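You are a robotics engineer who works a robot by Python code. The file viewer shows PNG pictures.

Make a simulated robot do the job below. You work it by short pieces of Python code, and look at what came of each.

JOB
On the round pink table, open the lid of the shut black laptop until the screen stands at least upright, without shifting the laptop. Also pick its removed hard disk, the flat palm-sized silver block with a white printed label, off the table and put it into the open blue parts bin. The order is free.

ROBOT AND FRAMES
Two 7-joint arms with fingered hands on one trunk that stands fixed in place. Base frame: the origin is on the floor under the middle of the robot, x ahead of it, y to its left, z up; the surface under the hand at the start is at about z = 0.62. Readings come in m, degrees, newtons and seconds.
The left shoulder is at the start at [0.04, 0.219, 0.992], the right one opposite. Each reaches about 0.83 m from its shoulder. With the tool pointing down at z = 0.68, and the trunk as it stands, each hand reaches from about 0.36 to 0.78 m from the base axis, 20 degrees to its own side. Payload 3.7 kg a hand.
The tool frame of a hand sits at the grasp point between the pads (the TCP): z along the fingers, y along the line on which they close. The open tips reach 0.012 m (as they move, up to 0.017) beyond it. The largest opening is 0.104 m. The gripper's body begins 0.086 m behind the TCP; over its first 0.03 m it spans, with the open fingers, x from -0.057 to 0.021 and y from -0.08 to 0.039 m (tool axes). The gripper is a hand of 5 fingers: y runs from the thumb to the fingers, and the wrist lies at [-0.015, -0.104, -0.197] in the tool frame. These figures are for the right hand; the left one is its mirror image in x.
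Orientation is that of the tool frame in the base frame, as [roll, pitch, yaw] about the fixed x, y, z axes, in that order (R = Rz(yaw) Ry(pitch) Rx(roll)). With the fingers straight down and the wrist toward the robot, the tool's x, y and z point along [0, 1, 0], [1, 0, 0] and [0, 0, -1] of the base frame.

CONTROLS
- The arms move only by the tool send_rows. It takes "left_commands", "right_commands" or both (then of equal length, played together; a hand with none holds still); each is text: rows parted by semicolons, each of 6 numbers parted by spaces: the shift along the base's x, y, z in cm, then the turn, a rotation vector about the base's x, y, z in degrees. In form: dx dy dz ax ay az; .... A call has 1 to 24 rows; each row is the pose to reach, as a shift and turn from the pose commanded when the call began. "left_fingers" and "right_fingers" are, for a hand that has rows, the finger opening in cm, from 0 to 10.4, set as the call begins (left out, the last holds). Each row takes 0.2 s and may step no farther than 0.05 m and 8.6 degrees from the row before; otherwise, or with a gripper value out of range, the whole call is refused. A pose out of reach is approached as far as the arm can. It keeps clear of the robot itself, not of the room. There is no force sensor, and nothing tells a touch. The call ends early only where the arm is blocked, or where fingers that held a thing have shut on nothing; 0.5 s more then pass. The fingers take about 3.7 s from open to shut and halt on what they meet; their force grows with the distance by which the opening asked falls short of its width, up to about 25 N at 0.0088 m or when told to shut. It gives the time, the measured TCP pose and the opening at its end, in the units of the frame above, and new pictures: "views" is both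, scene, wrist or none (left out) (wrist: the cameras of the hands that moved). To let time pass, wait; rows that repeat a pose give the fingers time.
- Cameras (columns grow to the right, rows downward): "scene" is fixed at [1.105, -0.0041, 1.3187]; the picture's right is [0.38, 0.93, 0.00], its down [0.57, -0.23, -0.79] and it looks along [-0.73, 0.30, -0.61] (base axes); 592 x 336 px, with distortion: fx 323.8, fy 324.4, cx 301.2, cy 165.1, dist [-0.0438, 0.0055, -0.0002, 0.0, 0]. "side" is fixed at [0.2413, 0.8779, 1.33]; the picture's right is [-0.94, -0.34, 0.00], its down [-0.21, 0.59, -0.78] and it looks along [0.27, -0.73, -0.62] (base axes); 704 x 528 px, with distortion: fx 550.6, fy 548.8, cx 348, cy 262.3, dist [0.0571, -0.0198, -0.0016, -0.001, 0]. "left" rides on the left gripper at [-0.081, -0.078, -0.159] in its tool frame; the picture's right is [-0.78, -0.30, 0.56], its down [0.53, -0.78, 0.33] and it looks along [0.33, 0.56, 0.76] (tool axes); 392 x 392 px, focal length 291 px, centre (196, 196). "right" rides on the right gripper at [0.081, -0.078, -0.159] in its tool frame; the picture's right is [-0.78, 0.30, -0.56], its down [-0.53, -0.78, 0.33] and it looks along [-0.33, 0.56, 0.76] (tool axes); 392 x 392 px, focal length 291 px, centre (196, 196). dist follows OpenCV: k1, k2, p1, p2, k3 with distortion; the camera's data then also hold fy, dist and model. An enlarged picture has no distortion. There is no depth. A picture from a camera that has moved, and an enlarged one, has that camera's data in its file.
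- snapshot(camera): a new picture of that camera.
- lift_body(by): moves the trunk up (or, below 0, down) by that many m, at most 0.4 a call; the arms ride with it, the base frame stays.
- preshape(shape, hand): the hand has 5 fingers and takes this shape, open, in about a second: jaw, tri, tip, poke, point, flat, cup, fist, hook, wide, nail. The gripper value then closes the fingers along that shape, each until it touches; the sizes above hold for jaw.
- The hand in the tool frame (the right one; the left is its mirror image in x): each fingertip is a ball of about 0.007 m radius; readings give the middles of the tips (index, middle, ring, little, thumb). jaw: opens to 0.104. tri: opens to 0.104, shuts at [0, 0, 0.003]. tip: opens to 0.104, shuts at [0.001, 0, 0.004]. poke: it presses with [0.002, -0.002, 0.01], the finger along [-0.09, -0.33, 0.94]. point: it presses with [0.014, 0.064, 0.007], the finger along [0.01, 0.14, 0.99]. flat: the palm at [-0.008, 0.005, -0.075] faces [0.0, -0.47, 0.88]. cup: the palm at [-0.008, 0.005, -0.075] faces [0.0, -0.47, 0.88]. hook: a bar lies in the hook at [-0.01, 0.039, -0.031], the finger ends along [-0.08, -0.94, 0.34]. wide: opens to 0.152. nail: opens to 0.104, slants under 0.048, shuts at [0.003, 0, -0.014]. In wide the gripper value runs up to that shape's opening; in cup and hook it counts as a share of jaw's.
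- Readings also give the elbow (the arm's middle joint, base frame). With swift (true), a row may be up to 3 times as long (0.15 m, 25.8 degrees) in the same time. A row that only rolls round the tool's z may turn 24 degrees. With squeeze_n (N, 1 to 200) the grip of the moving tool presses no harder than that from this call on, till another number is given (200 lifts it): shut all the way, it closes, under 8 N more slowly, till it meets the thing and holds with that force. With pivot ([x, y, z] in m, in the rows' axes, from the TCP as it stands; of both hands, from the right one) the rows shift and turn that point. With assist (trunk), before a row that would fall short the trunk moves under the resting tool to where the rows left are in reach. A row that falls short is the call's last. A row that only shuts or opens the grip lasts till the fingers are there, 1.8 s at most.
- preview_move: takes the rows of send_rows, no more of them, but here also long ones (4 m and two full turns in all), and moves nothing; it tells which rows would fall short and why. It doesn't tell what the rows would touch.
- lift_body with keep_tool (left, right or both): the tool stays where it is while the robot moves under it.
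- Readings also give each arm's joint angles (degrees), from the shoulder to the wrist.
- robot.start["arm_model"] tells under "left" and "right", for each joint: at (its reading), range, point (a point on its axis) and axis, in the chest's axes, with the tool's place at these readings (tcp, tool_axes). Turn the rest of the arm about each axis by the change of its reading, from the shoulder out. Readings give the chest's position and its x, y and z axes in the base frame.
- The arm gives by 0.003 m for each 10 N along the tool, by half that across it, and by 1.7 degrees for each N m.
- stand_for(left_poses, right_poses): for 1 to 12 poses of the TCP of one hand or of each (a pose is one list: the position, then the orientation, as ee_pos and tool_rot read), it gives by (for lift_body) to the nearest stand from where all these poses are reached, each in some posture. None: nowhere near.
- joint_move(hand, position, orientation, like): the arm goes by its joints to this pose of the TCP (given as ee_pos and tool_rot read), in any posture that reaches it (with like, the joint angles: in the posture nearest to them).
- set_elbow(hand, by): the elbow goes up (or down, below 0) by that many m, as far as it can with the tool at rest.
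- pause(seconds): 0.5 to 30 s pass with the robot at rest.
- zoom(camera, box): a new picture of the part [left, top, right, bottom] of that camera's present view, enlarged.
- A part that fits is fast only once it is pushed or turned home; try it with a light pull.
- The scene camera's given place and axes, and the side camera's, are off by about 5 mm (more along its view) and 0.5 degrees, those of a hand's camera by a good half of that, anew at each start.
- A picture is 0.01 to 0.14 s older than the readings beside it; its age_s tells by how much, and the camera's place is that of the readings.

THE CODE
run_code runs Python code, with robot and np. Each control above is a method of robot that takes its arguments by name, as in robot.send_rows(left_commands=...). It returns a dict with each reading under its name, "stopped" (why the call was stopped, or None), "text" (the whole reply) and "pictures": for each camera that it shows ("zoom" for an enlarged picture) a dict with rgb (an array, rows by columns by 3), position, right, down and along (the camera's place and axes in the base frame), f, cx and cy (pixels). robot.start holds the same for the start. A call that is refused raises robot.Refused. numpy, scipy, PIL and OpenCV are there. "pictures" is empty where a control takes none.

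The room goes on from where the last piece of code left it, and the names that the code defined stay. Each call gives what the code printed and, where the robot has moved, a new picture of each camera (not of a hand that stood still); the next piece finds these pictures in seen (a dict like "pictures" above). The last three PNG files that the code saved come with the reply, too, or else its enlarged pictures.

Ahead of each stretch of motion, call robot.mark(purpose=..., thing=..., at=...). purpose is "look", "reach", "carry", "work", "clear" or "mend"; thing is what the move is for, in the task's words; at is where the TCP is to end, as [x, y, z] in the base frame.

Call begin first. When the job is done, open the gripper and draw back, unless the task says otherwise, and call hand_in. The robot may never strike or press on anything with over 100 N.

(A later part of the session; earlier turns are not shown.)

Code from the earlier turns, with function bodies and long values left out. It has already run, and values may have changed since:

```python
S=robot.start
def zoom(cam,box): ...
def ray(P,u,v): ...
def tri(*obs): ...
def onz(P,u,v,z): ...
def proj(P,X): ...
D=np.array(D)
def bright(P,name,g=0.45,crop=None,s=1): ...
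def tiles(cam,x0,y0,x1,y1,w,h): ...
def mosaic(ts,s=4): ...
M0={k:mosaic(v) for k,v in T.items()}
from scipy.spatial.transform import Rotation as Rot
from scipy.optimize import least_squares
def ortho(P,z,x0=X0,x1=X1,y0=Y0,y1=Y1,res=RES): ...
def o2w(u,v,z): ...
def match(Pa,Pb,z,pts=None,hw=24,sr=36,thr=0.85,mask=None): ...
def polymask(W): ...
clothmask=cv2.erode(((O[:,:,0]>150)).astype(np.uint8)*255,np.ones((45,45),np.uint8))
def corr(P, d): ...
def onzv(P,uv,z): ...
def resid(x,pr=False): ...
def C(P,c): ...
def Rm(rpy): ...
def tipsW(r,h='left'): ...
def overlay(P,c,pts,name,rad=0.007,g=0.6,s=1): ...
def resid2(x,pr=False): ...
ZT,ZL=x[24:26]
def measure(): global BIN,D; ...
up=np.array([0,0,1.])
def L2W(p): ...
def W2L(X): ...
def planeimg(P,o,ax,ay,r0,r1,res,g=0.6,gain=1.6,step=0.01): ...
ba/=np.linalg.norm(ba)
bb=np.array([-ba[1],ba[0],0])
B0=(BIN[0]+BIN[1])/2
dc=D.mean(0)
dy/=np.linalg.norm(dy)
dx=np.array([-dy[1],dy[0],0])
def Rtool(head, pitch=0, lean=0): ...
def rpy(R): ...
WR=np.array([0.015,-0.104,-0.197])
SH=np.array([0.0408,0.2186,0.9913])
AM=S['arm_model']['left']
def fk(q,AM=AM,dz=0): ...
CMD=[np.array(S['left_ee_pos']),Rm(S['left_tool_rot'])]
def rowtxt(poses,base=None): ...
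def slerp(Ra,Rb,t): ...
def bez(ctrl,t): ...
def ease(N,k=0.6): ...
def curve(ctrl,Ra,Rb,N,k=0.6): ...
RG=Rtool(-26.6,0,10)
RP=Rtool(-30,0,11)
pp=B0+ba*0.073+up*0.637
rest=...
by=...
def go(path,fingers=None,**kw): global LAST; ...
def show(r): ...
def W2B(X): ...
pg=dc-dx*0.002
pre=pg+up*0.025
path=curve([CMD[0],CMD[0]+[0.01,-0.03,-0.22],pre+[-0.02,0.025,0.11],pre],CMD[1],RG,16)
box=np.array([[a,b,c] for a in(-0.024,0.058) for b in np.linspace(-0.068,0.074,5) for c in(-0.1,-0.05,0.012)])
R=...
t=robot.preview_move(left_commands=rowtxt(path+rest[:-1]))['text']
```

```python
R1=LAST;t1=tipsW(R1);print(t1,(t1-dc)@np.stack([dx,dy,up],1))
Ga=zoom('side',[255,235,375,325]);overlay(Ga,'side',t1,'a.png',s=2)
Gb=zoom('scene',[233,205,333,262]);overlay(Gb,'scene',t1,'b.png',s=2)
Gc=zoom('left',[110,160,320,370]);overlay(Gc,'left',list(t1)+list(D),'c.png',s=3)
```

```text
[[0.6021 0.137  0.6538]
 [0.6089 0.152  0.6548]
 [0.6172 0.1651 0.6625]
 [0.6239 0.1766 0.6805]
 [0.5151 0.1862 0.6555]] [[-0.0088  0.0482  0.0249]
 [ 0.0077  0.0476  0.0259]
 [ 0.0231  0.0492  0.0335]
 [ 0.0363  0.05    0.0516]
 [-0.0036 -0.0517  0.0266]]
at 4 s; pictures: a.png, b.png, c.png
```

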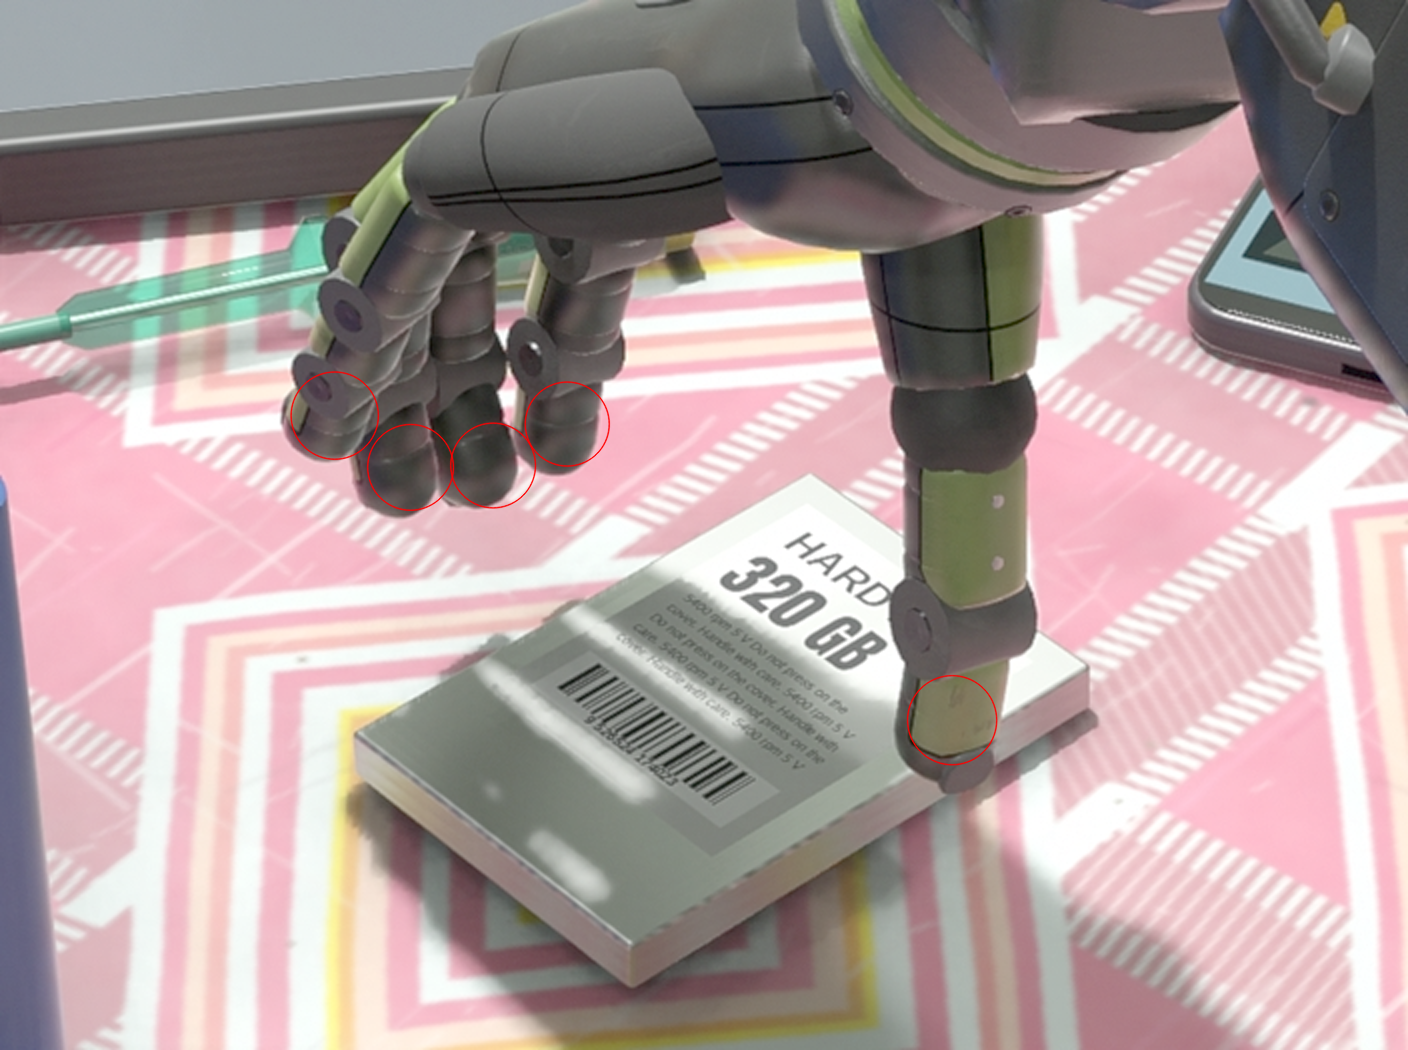

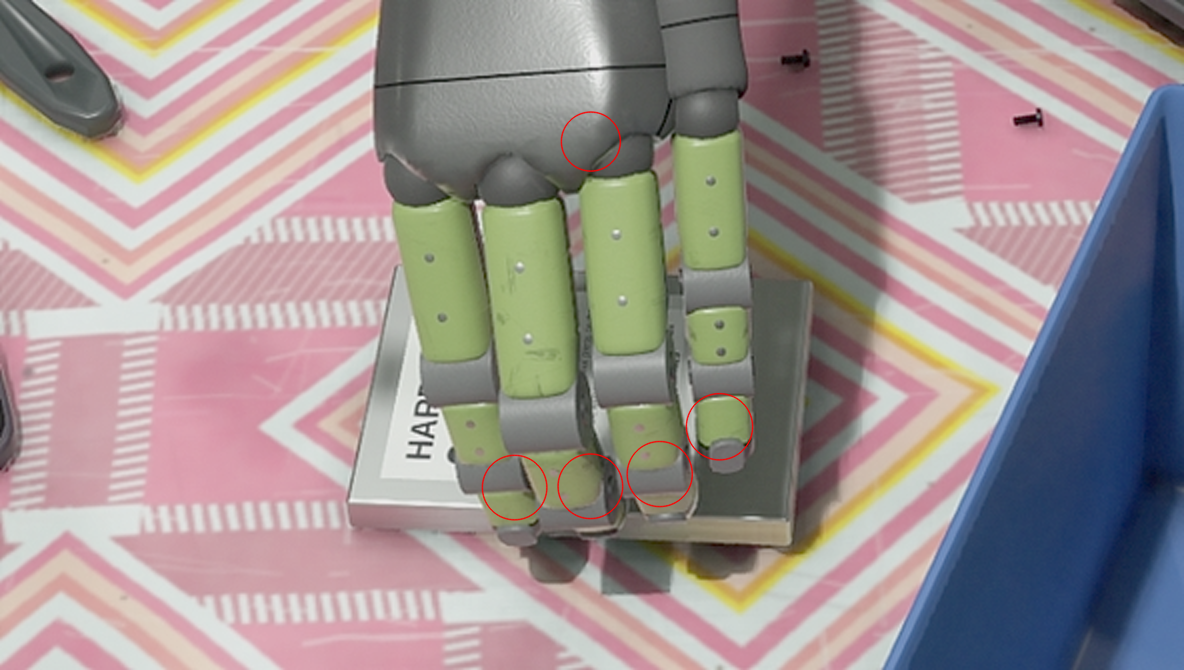

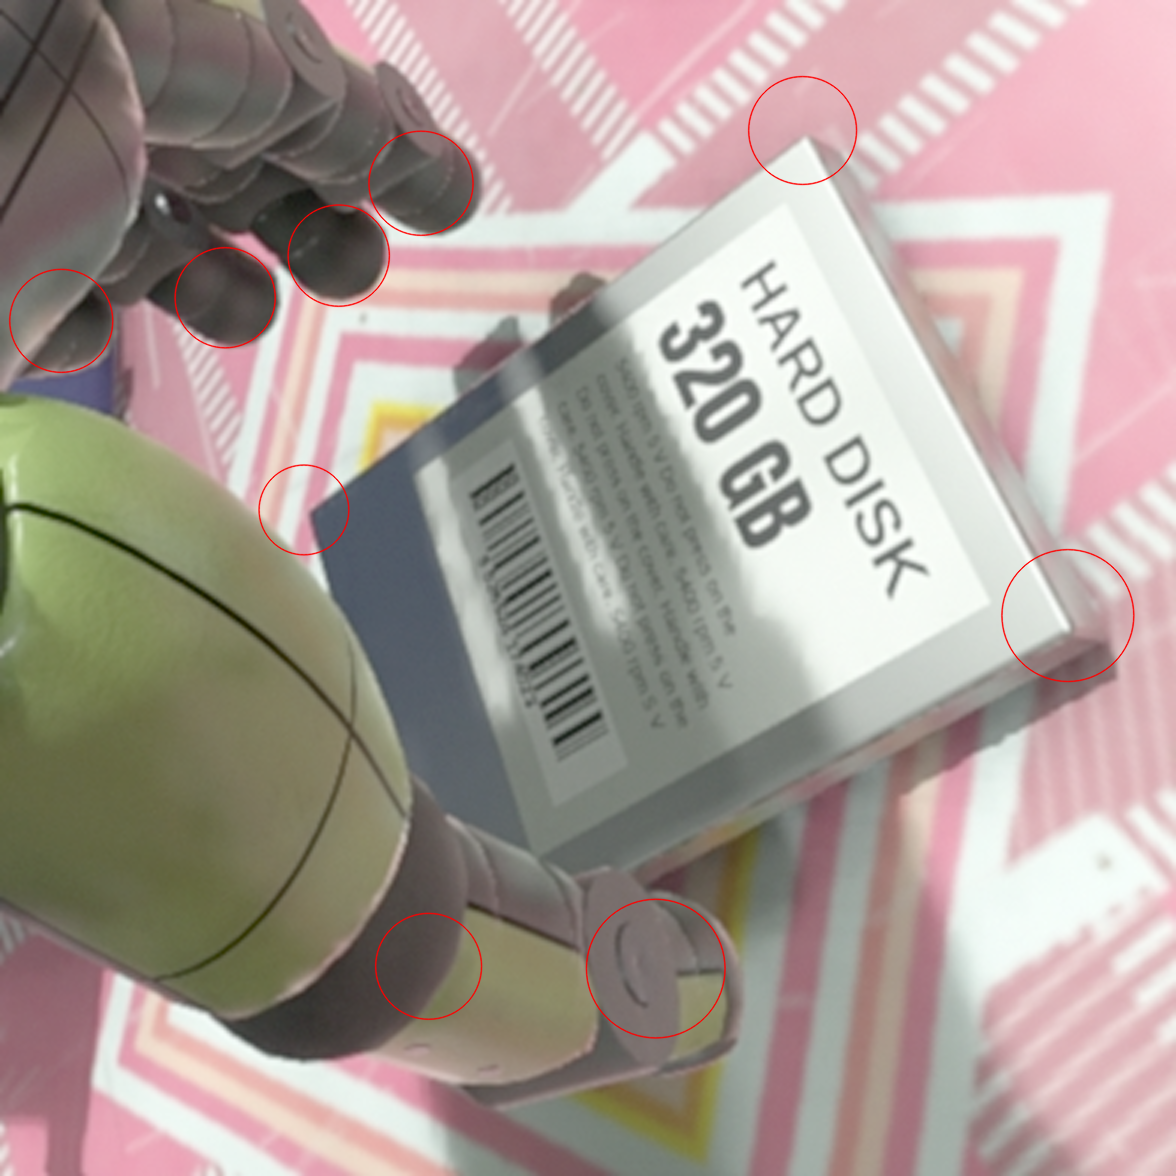

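```python
pg[2]=0.6305
robot.mark(purpose='reach',thing='hard disk',at=list(map(float,pg)))
r=go(curve([CMD[0],pg],RG,RG,4))
print(tipsW(r))
r=go([(pg,RG)],5.5,squeeze_n=12)
print(tipsW(r))
Ga=zoom('side',[255,245,375,335]);overlay(Ga,'side',[],'a.png',s=1)
Gc=zoom('left',[110,160,320,370]);overlay(Gc,'left',[],'c.png',s=2)
```

```text
stopped None t 5.6 pos [0.562, 0.1635, 0.6326] err mm [-0.  -1.1  2.1] rot err [-0.54  0.05 -0.23] open 0.085
 joints [39.7, 31.1, -45.6, 92.6, 31.4, -66.9, 12.1] elbow [0.2294, 0.3716, 0.7873] chest [0.0006, 0.0019, 0.9918]
 tips [[-0.006, 0.0496, 0.0033], [0.0104, 0.0489, 0.005], [0.0269, 0.0505, 0.0], [0.0429, 0.0513, -0.0156], [-0.0008, -0.0503, 0.0026]]
[[0.6038 0.1363 0.6285]
 [0.6106 0.1513 0.6296]
 [0.619  0.1644 0.6372]
 [0.6256 0.1758 0.6552]
 [0.517  0.1859 0.6297]]
stopped None t 6.9 pos [0.5635, 0.1642, 0.6327] err mm [ 1.5 -0.4  2.2] rot err [-0.53 -0.17 -0.17] open 0.0653
 joints [39.7, 31.1, -45.5, 92.7, 31.3, -66.7, 12.2] elbow [0.2294, 0.3716, 0.7873] chest [0.0007, 0.0018, 0.9918]
 tips [[-0.0054, 0.0409, 0.0036], [0.0115, 0.041, 0.0039], [0.0275, 0.0351, 0.0002], [0.0415, 0.0368, -0.0117], [-0.0003, -0.0388, 0.0028]]
[[0.5979 0.1415 0.6285]
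 [0.6055 0.1564 0.6311]
 [0.607  0.1726 0.6373]
 [0.6138 0.1825 0.6514]
 [0.529  0.1818 0.6296]]
at 7 s; pictures: scene, left, side, a.png, c.png
```

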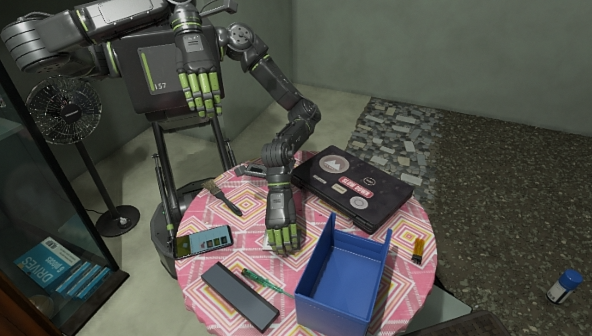

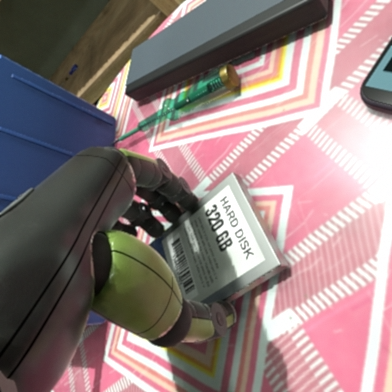

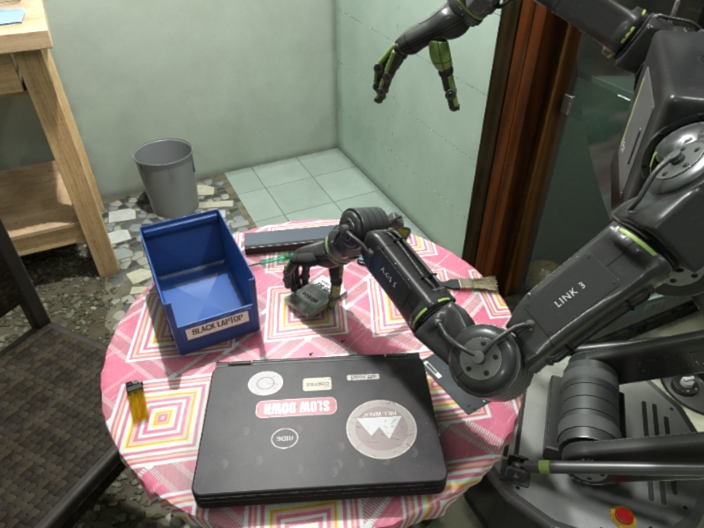

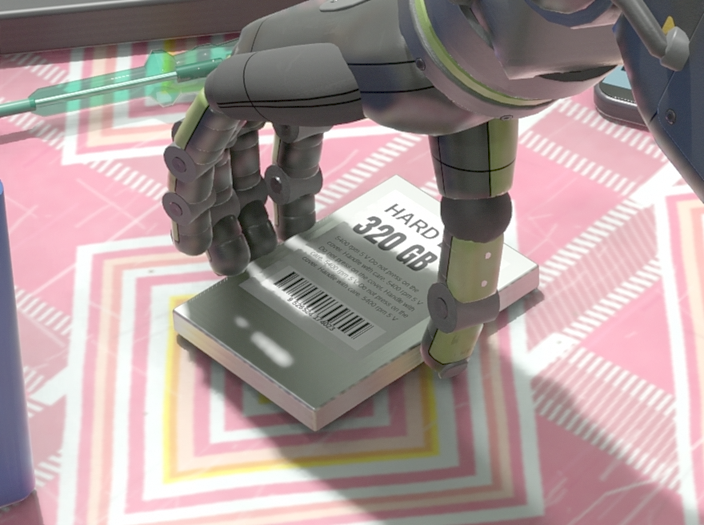

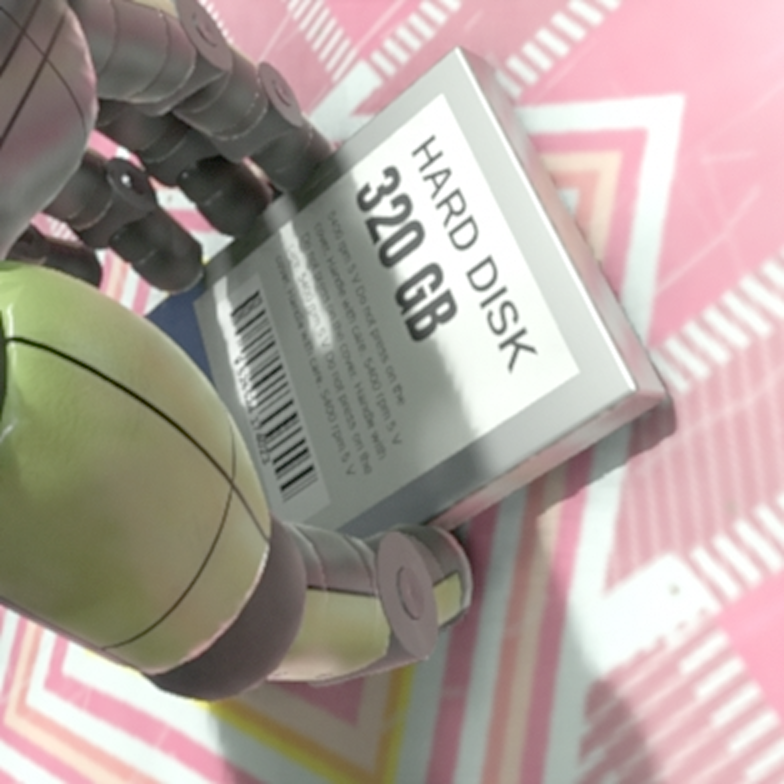

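```python
R2=LAST
def handview():
    return mosaic(tiles('left',0,0,392,392,200,200))
def locate(Pw,planes,r,refs=('side','scene'),pr=True):
    # refine the hand camera's pose against the fixed mosaics; returns the tool pose implied
    Q=C(Pw,'left');Xs=[];Us=[]
    for z,mask in planes:
        for c in refs:
            ref=C(M0[c],c)
            pts,o=match(ref,Q,z,None,mask=mask,thr=0.85,sr=16,hw=20)
            for v in o.values():Xs.append(onzv(ref,v[0][None],z)[0]);Us.append(v[1])
    Xs=np.array(Xs);Us=np.array(Us)
    f=lambda d:np.r_[(proj(corr(Q,d),Xs)-Us).ravel(),d/np.array([.003]*3+[.01]*3)*0.5]
    s=least_squares(f,np.zeros(6),loss='cauchy',x_scale=0.003);Q2=corr(Q,s.x)
    A=np.stack([Q['right'],Q['down'],Q['along']],1);A2=np.stack([Q2['right'],Q2['down'],Q2['along']],1);dR=A2@A.T
    p=Q2['position']+dR@(np.array(r['left_ee_pos'])-Q['position']);R=dR@Rm(r['left_tool_rot'])
    if pr:print('n',len(Xs),'med px',np.median(np.abs(s.fun)).round(2),'tcp',p,'vs read',((p-r['left_ee_pos'])*1000).round(1),'vs cmd',((p-CMD[0])*1000).round(1),'rot vs read',Rot.from_matrix(dR).as_rotvec(degrees=True).round(2))
    return p,R,Q2,s.x
W2=handview()
p,R,Q2,d2=locate(W2,[(ZT,clothmask)],R2)
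t2=p+np.array(R2['left_fingertips'])@R.T
print((t2-dc)@np.stack([dx,dy,up],1),t2[:,2]-ZT)
Gb=zoom('scene',[233,212,333,269]);overlay(Gb,'scene',t2,'b.png',s=2)
overlay(Ga,'side',t2,'a.png',s=2)
Gd=zoom('right',[0,140,120,260]);overlay(Gd,'right',t2,'c.png',s=2)
```

```text
n 52 med px 0.14 tcp [0.5653 0.1635 0.6323] vs read [ 1.8 -0.7 -0.4] vs cmd [ 3.3 -1.2  1.8] rot vs read [ 0.07 -0.07  0.04]
[[-0.0064  0.0444 -0.0008]
 [ 0.0103  0.0445  0.0018]
 [ 0.0254  0.0386  0.0081]
 [ 0.0372  0.0403  0.0222]
 [-0.0012 -0.0353  0.0003]] [0.0098 0.0123 0.0186 0.0327 0.0108]
at 7 s; pictures: b.png, a.png, c.png
```

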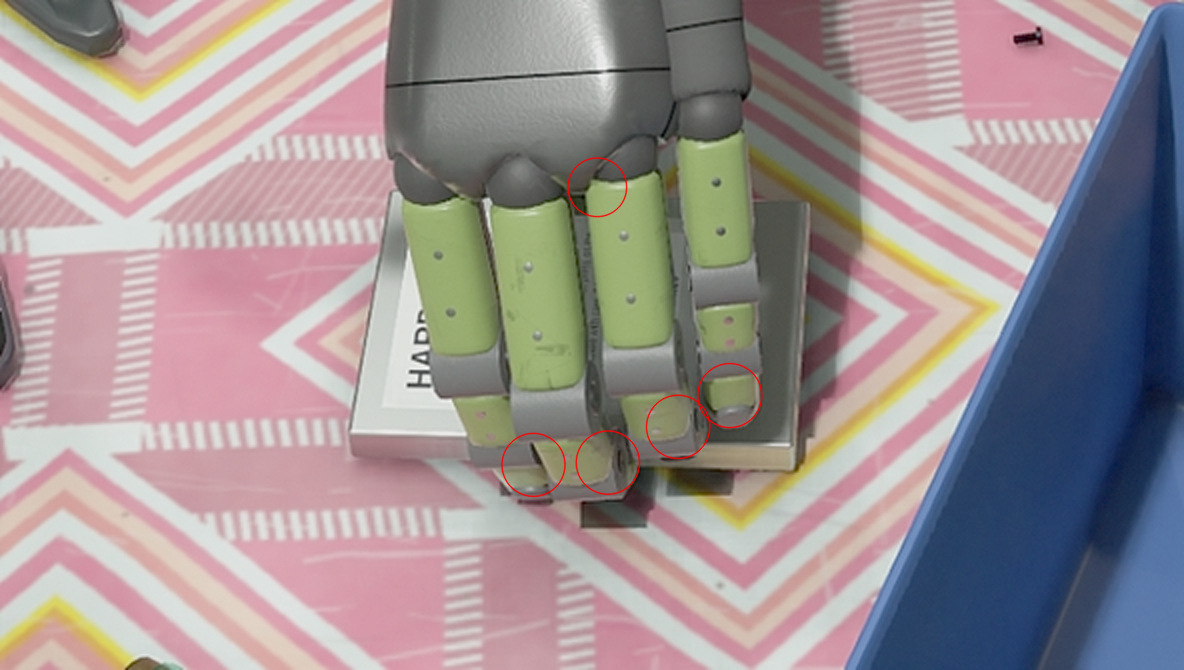

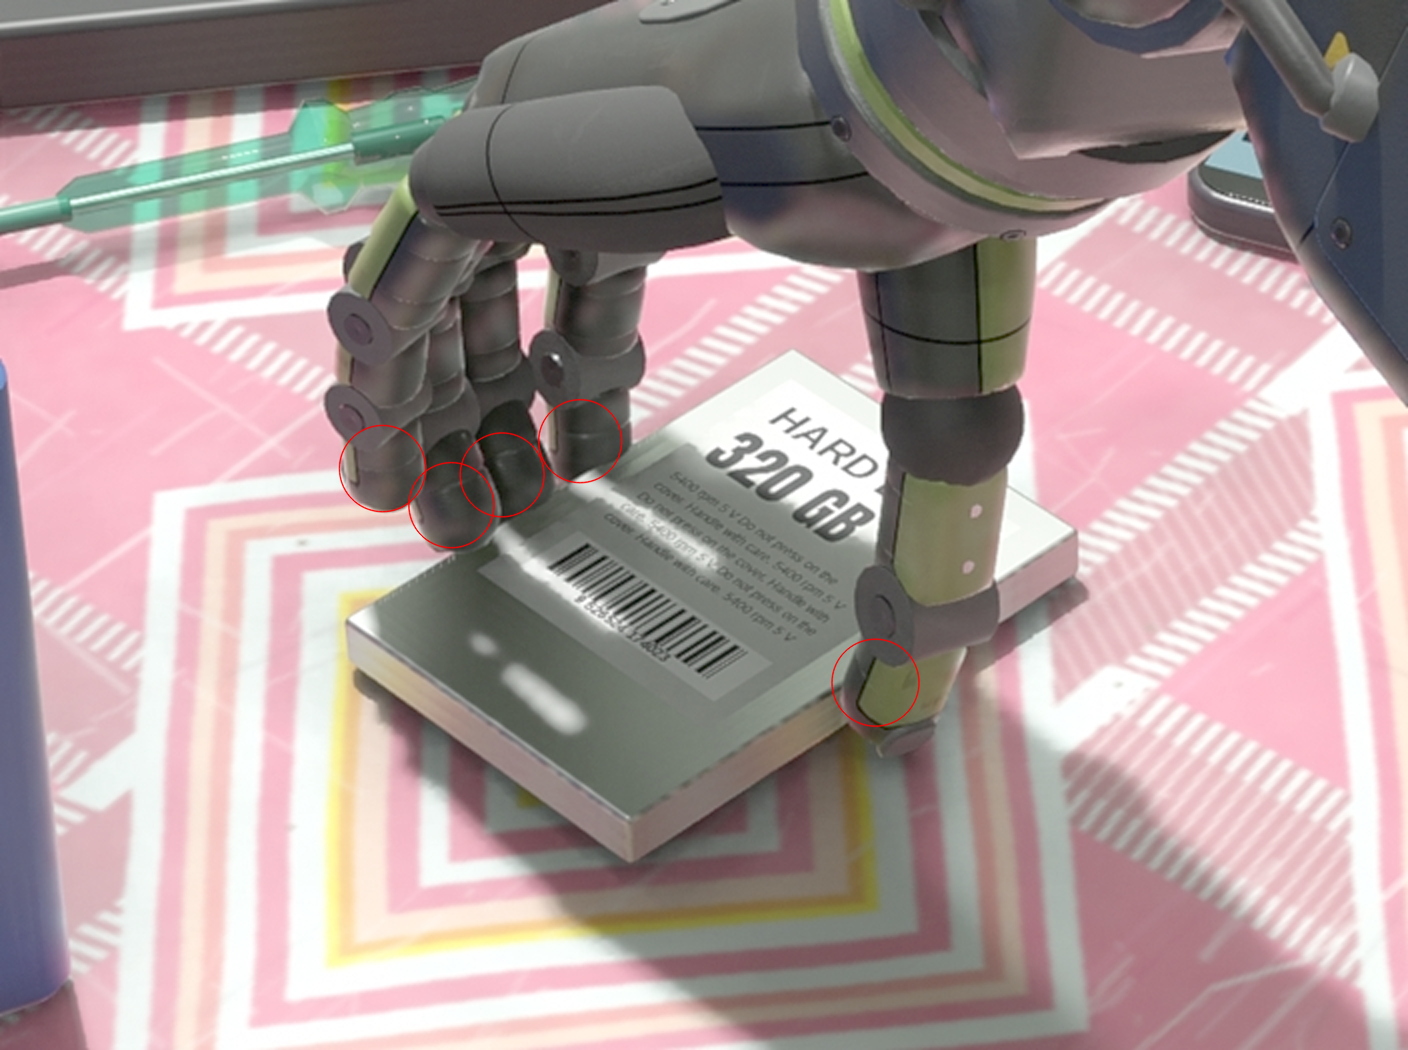

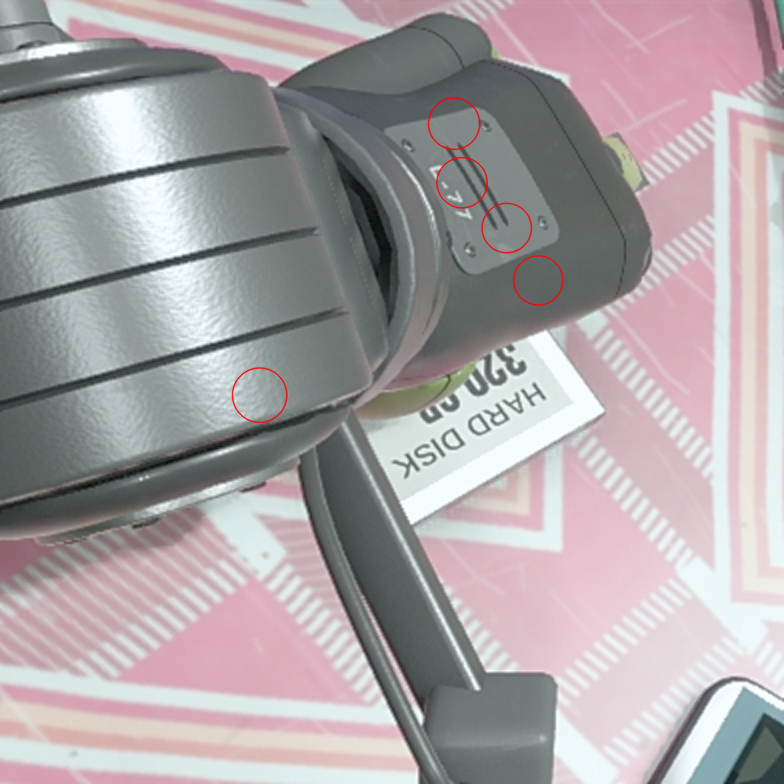

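```python
robot.mark(purpose='carry',thing='hard disk',at=list(map(float,pp)))
r=go([(pg+up*h,RG) for h in(0.004,0.011,0.02)])
R3=r
Ga3=zoom('side',[255,235,375,325]);overlay(Ga3,'side',tipsW(r),'a.png',s=2)
Gb3=zoom('scene',[233,205,333,262]);overlay(Gb3,'scene',tipsW(r),'b.png',s=2)
Gc3=zoom('left',[110,160,320,370]);overlay(Gc3,'left',[],'c.png',s=2)
```

```text
stopped None t 8.7 pos [0.5607, 0.1636, 0.653] err mm [-1.3 -1.   2.5] rot err [-0.49  0.36 -0.08] open 0.0656
 joints [41.3, 31.4, -44.9, 94.9, 32.6, -70.3, 12.5] elbow [0.2363, 0.3709, 0.7934] chest [0.0013, 0.0021, 0.9918]
 tips [[-0.0062, 0.0402, 0.0047], [0.0115, 0.041, 0.0039], [0.0272, 0.0352, -0.0004], [0.0415, 0.0368, -0.0117], [0.0003, -0.0398, 0.0029]]
at 9 s; pictures: scene, left, side, a.png, b.png, c.png
```

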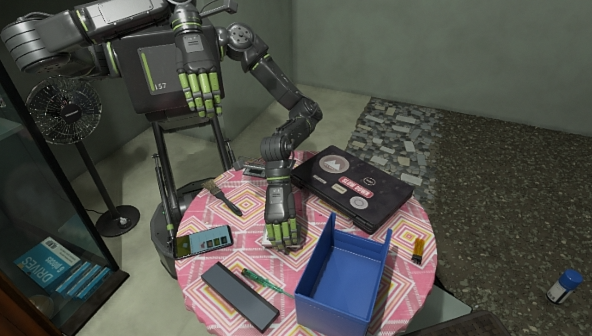

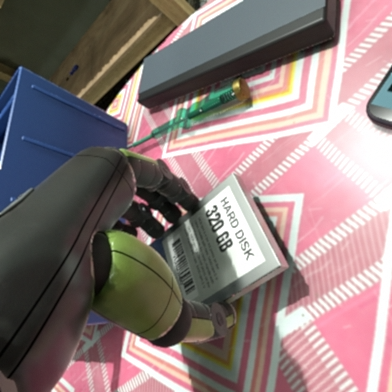

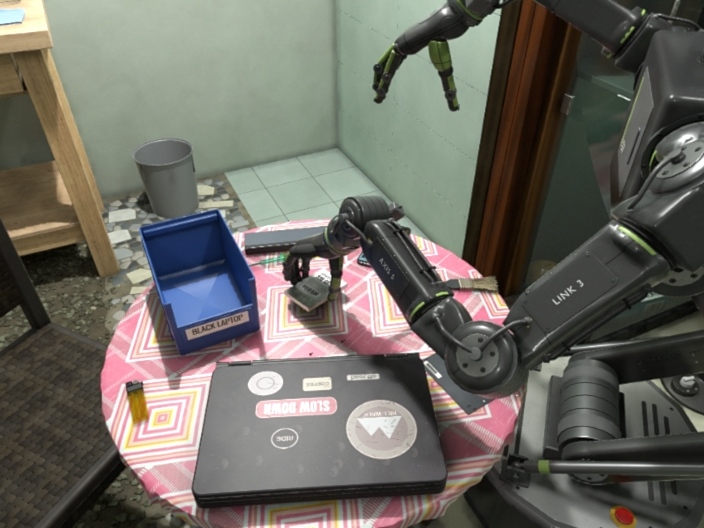

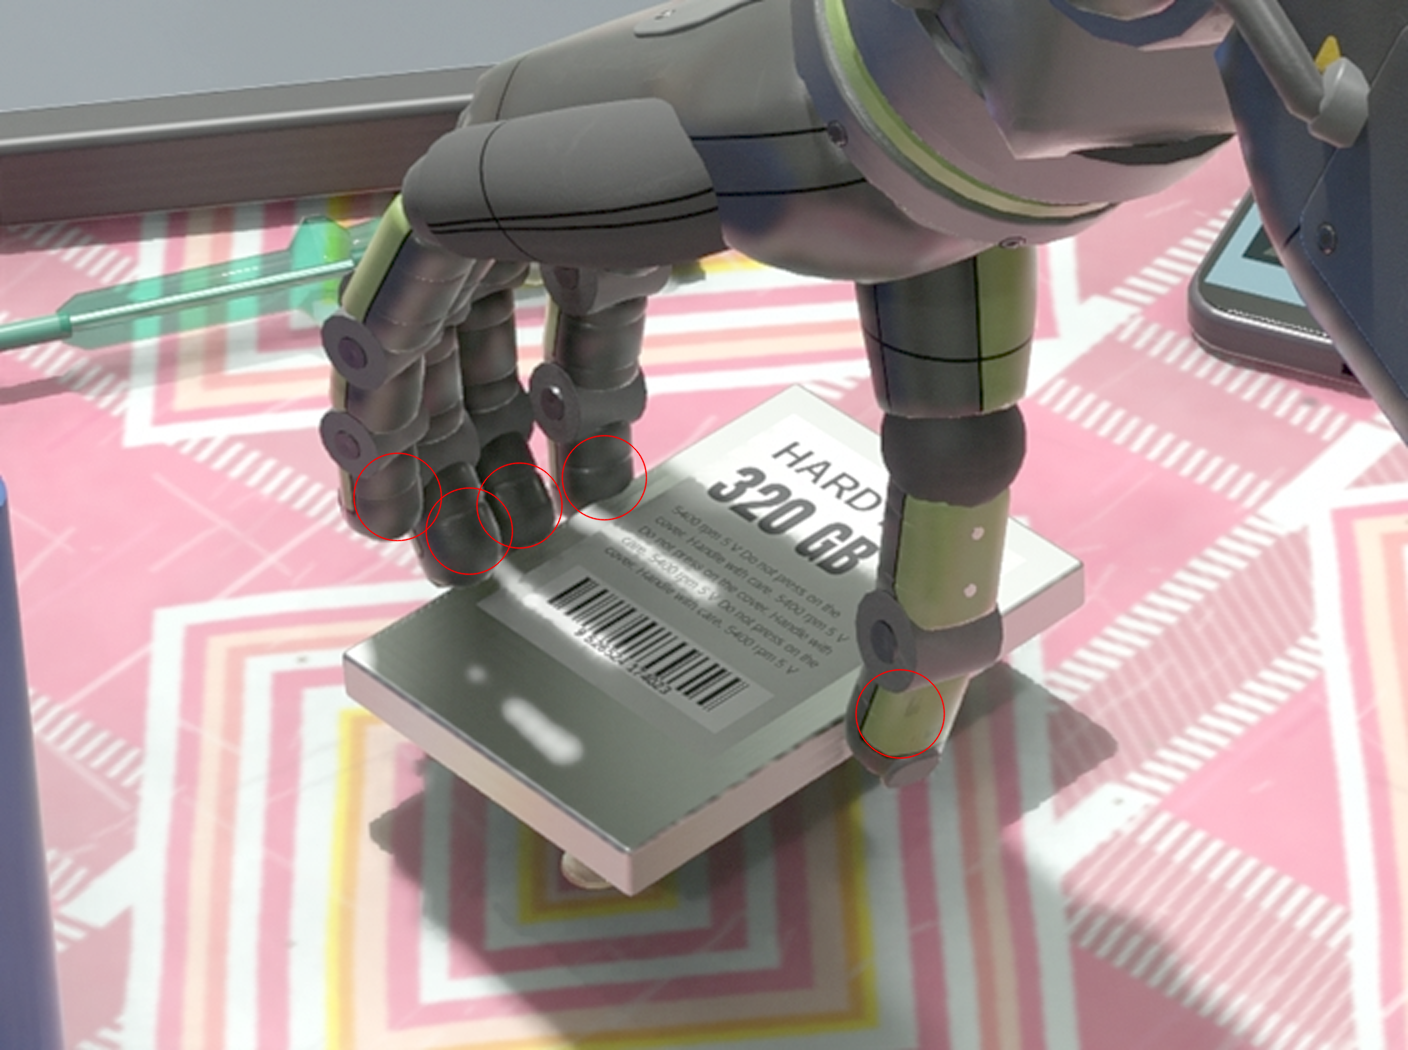

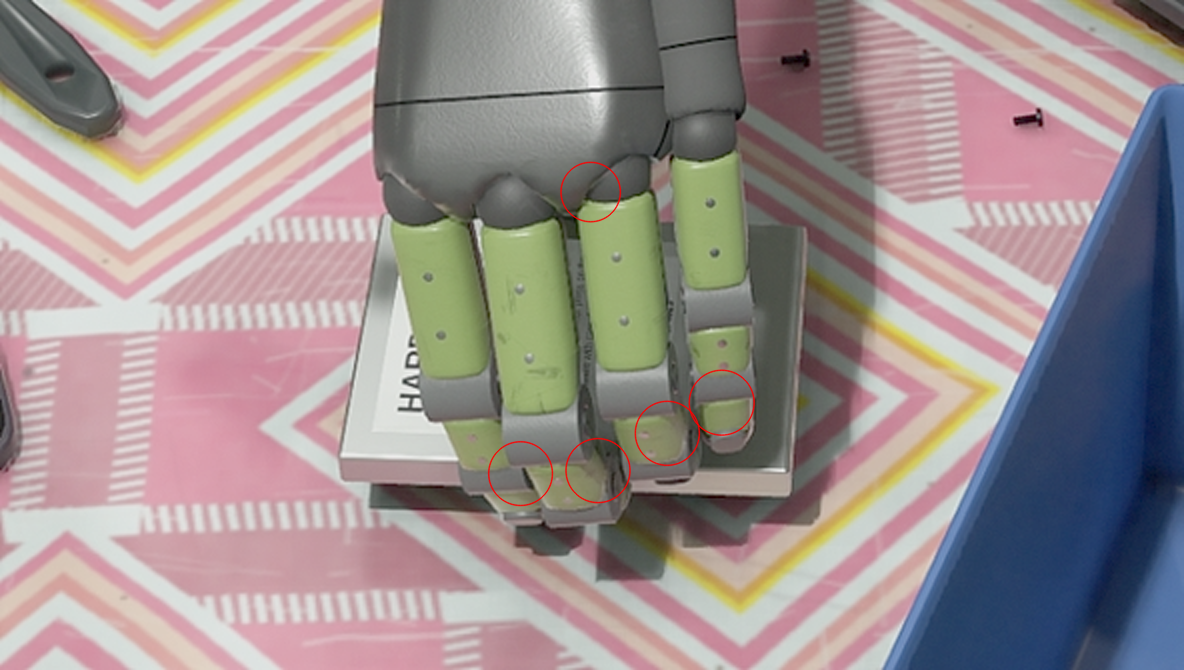

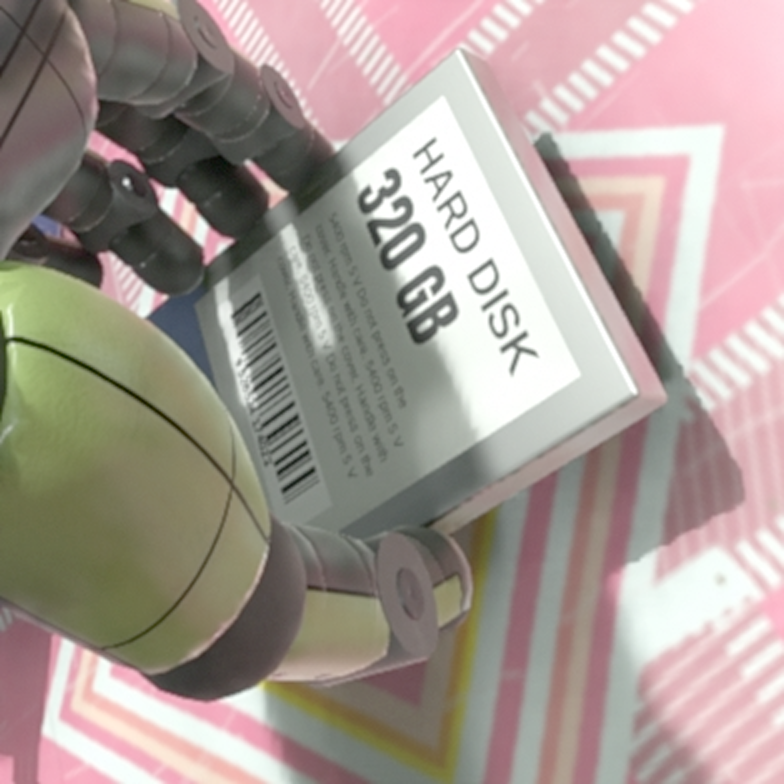

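```python
Dn=[]
for a,b,c in [((799,384),(341,453),(460,49)),((1084,563),None,(636,396)),((632,849),(806,227),None),((344,654),(789,471),None)]:
    o=[(C(Ga3,'side'),a[0]/2,a[1]/2)]+([(C(Gb3,'scene'),b[0]/2,b[1]/2)] if b else [])+([(C(Gc3,'left'),c[0]/2,c[1]/2)] if c and not b else [])
    X,er=tri(*o);print(X,er);Dn.append(X)
Dn=np.array(Dn);Dn[1]=Dn[0]+Dn[2]-Dn[3]
DT=(Dn-CMD[0])@CMD[1];print(DT,DT.mean(0))
nrm=np.cross(DT[1]-DT[0],DT[3]-DT[0]);nrm/=np.linalg.norm(nrm);nrm*=np.sign(nrm[2]);DB=DT+nrm*0.0095
# rough hand model: spheres in the tool frame (opening about 8 cm)
HS=[(-0.006,0.047,0.004,.009),(0.011,0.047,0.004,.009),(0.027,0.047,0,.009),(0.043,0.048,-0.014,.009),(0.047,0.052,-0.04,.009),(0.048,0.03,-0.065,.010),(0.03,0.06,-0.03,.009),
    (0,-0.047,0.003,.010),(-0.003,-0.05,-0.018,.010),(-0.007,-0.04,-0.05,.012),(-0.008,-0.037,-0.08,.015),(-0.006,-0.035,-0.1,.018),(-0.012,0.03,-0.075,.012),(0.04,-0.03,-0.105,.018),(0.015,-0.062,-0.141,.036),(-0.085,-0.085,-0.17,.024),(-0.04,-0.085,-0.17,.008)]
HS=np.array(HS)
WALLS=[([0,-.075,0],[.232,-.071,.744]),([0,.071,0],[.232,.075,.744]),([-.001,-.075,0],[.004,.075,.689]),([-.001,-.075,0],[.004,-.063,.744]),([-.001,.063,0],[.004,.075,.744])]
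def clear(p,R,disk=True):
    q=W2B(p+HS[:,:3]@R.T);out=[]
    dq=W2B(p+np.array([DB[i]*(1-t)+DB[(i+1)%4]*t for i in range(4) for t in np.linspace(0,1,12)])@R.T)
    for lo,hi in WALLS:
        d=np.linalg.norm(np.maximum(0,np.maximum(lo-q,q-hi)),axis=1)-HS[:,3]
        dd=np.linalg.norm(np.maximum(0,np.maximum(lo-dq,dq-hi)),axis=1).min() if disk else 9
        out.append((int(d.argmin()),round(d.min()*1000),round(dd*1000)))
    return out
for head,lean,a_,b_ in[(-30,10,.073,0),(-33,10,.073,0),(-35,9,.073,0),(-33,9,.073,-.001)]:
    R=Rtool(head,0,lean);p=B0+ba*a_+bb*b_+up*0.634
    print(head,lean,clear(p,R),(p+DB@R.T)[:,2],np.linalg.norm(p+R@WR-SH+up*0.1),np.linalg.norm((p+R@WR-SH)[:2]))
```

```text
[0.5731 0.1062 0.6465] [0.0001, 0.0001]
[0.5102 0.1362 0.648 ] [0.001, 0.001]
[0.554  0.2248 0.6497] [0.0005, 0.0005]
[0.6164 0.1954 0.6475] [0.0001, 0.0001]
[[-0.0473  0.0361 -0.0042]
 [-0.0485 -0.0328 -0.0067]
 [ 0.0494 -0.0341  0.0095]
 [ 0.0506  0.0348  0.0119]] [0.001  0.001  0.0026]
-30 10 [(14, 19, 15), (4, 11, 12), (8, 12, 23), (14, 14, 50), (13, 43, 33)] [0.6205 0.6227 0.6237 0.6215] 0.5969467627607804 0.5938538423056414
-33 10 [(14, 22, 16), (4, 13, 13), (8, 11, 25), (14, 16, 47), (13, 42, 32)] [0.6205 0.6227 0.6237 0.6215] 0.5997267217786713 0.5966482123211214
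-35 9 [(11, 26, 17), (4, 14, 14), (8, 11, 26), (14, 20, 46), (13, 40, 33)] [0.6213 0.6235 0.6228 0.6206] 0.6041233378360328 0.601098492908518
-33 9 [(14, 23, 15), (4, 13, 14), (8, 11, 25), (14, 18, 47), (13, 41, 33)] [0.6213 0.6235 0.6228 0.6206] 0.6012020954612127 0.5981624782997471
at 9 s; pictures: none, as the robot has not moved
```

```python
RP=Rtool(-32,1.5,9.6);pp=B0+ba*0.075-bb*0.001+up*0.636
top=pp.copy();top[2]=0.765
path=curve([CMD[0],CMD[0]+up*0.12+bb*0.015+ba*0.01,CMD[0]+up*0.16+bb*0.03+ba*0.025,top+up*0.05-bb*0.03,top],CMD[1],RP,16)
rh=np.vstack([tipsW(S,'right'),tipsW(S,'right')+up*0.04,[S['pictures']['right']['position']]])
mn=99
for p,R in path:
    c=clear(p,R);m=min(min(x[1],x[2]) for x in c);mn=min(mn,m)
    q=p+HS[:,:3]@R.T
    print(p,m,round((np.linalg.norm(q[:,None]-rh[None],axis=2)-HS[:,3:4]-0.01).min(),3))
t=robot.preview_move(left_commands=rowtxt(path))['text'];print(t)
if 'short' not in t and mn>=14:
    r=go(path)
```

```text
[0.5635 0.1649 0.66  ] 58 0.149
[0.5656 0.1653 0.6732] 56 0.136
[0.5687 0.1659 0.6895] 54 0.12
[0.573  0.167  0.7082] 51 0.103
[0.5791 0.1691 0.7285] 46 0.084
[0.5882 0.1729 0.7492] 38 0.066
[0.6011 0.1797 0.7683] 27 0.053
[0.6177 0.1898 0.7831] 27 0.05
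[0.6364 0.2025 0.7925] 36 0.06
[0.6556 0.2163 0.7968] 40 0.078
[0.6738 0.2303 0.797 ] 40 0.098
[0.6903 0.2434 0.7941] 37 0.119
[0.7045 0.2552 0.7885] 32 0.138
[0.7157 0.2648 0.781 ] 25 0.154
[0.7233 0.2717 0.7726] 19 0.167
[0.7276 0.2758 0.765 ] 16 0.175
every row is in reach
left fingertips at the last pose, as now bent (base frame): [[0.759, 0.249, 0.762], [0.768, 0.263, 0.765], [0.772, 0.28, 0.772], [0.779, 0.289, 0.786], [0.694, 0.297, 0.762]]
stopped None t 12.3 pos [0.7294, 0.2748, 0.7652] err mm [ 1.8 -1.   0.2] rot err [-0.16  0.12  0.35] open 0.0656
 joints [73.1, 20.3, -36.8, 36.2, 53.6, -63.5, -33.4] elbow [0.3313, 0.3181, 0.9192] chest [0.0029, 0.0011, 0.9901]
 tips [[-0.0062, 0.0402, 0.0047], [0.0115, 0.041, 0.0039], [0.0272, 0.0352, -0.0004], [0.0415, 0.0368, -0.0117], [0.0003, -0.0398, 0.0029]]
at 12 s; pictures: scene, left, side
```

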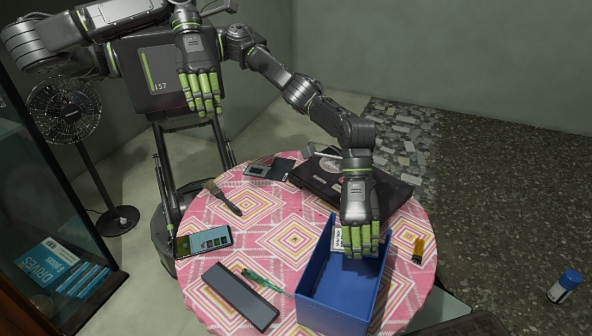

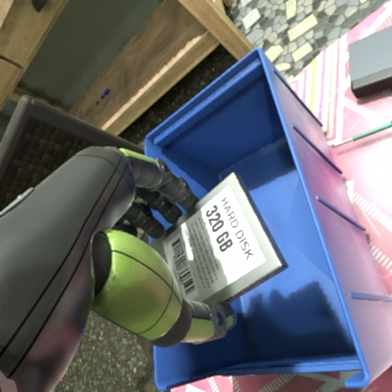

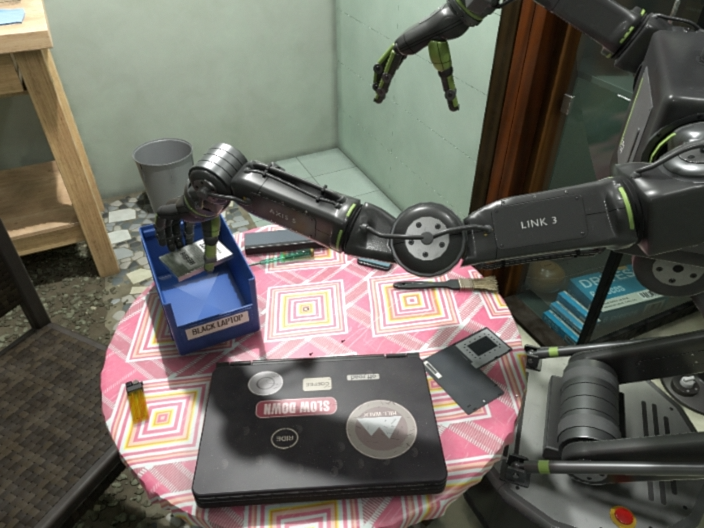

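```python
R4=LAST
pts=list(CMD[0]+DT@CMD[1].T)
Ga4=zoom('side',[130,195,270,300]);overlay(Ga4,'side',pts,'a.png',rad=0.002,s=1.5)
Gb4=zoom('scene',[305,208,405,265]);overlay(Gb4,'scene',pts,'b.png',rad=0.002,s=2)
print(W2B(pts))
print([min(min(x[1],x[2]) for x in clear(CMD[0]-up*h,RP)) for h in np.arange(0,0.131,0.01)])
print('fan',onz(C(S['pictures']['scene'],'scene'),118,220,0))
```

```text
[[ 0.1208 -0.039   0.7622]
 [ 0.054  -0.056   0.7626]
 [ 0.0306  0.0404  0.763 ]
 [ 0.0974  0.0573  0.7626]]
[16, 14, 14, 14, 14, 13, 13, 13, 13, 13, 13, 13, 13, 13]
fan [-0.3891 -0.4777  0.    ]
at 12 s; pictures: a.png, b.png
```

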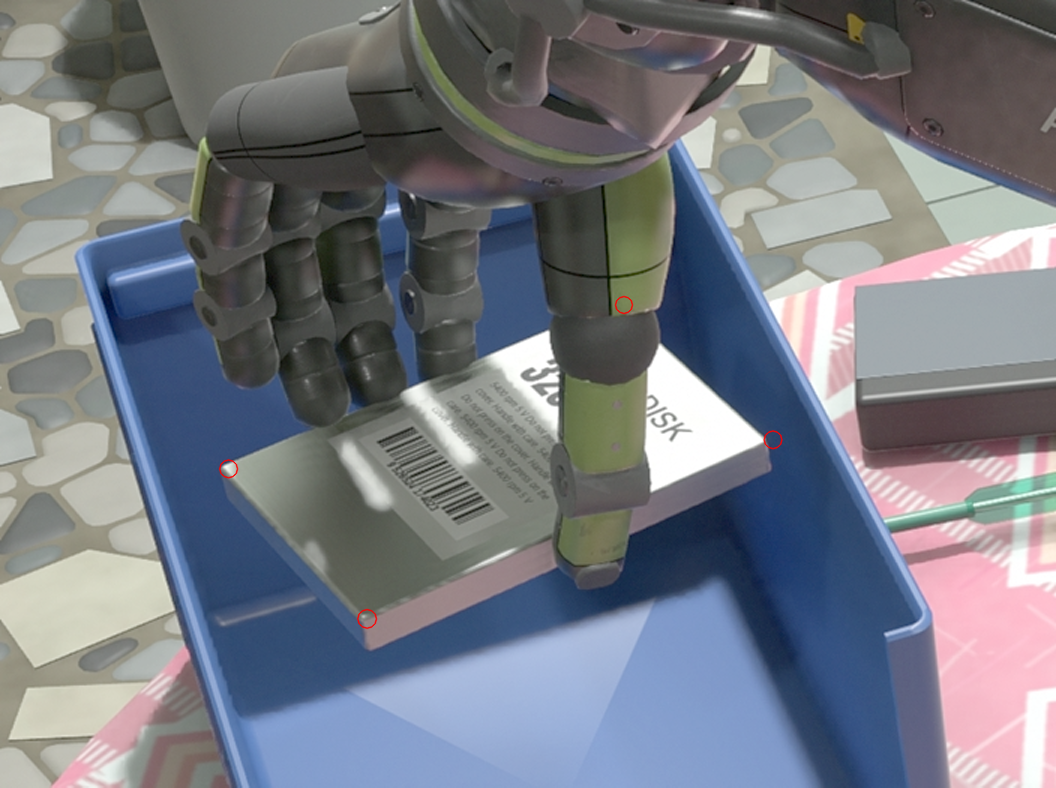

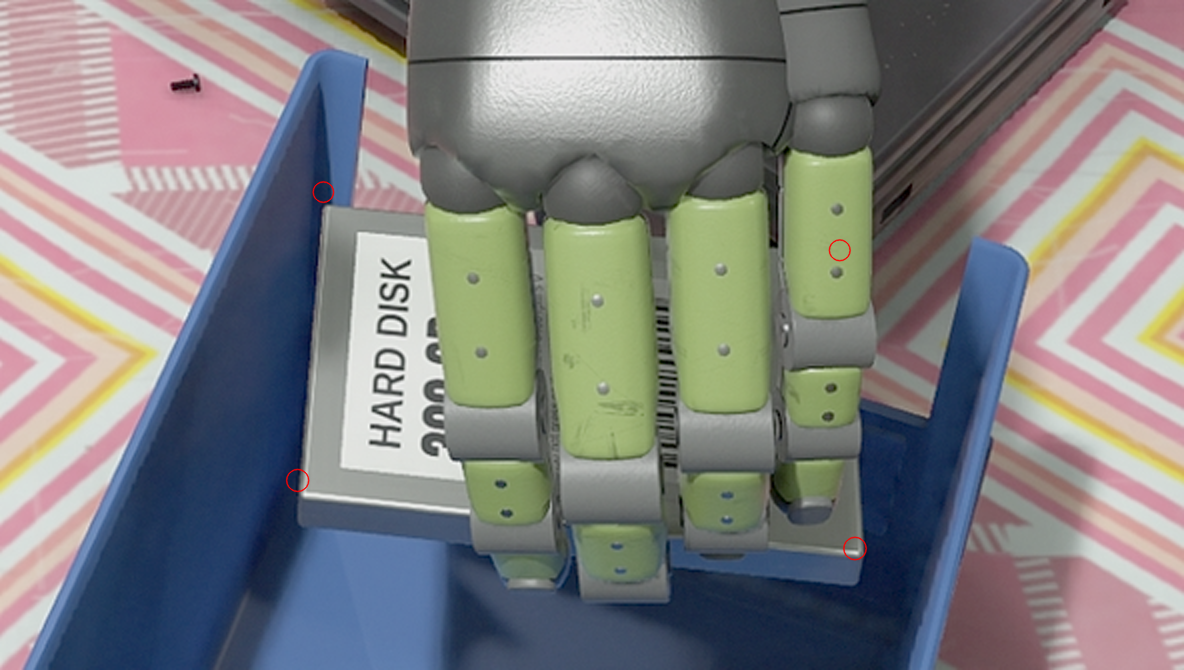

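```python
robot.mark(purpose='carry',thing='hard disk',at=list(map(float,pp)))
r=robot.lift_body(by=-0.10);LAST=r;CMD[0]=CMD[0]-up*0.10;show(r);R5=r
pts=list(CMD[0]+DT@CMD[1].T)
Ga5=zoom('side',[130,230,290,350]);overlay(Ga5,'side',pts,'a.png',rad=0.002,s=1.5)
Gb5=zoom('scene',[290,208,420,282]);overlay(Gb5,'scene',pts,'b.png',rad=0.002,s=2)
```

```text
stopped None t 14.1 pos [0.7278, 0.2751, 0.6674] err mm [ 0.2 -0.7  2.4] rot err [-0.07  0.07  0.05] open 0.0656
 joints [73.6, 20.5, -38.0, 35.7, 55.0, -63.2, -33.8] elbow [0.3337, 0.3192, 0.8222] chest [0.0017, 0.0018, 0.8925]
 tips [[-0.0062, 0.0402, 0.0047], [0.0115, 0.041, 0.0039], [0.0272, 0.0352, -0.0004], [0.0415, 0.0368, -0.0117], [0.0003, -0.0398, 0.0029]]
at 14 s; pictures: scene, right, left, side, a.png, b.png
```

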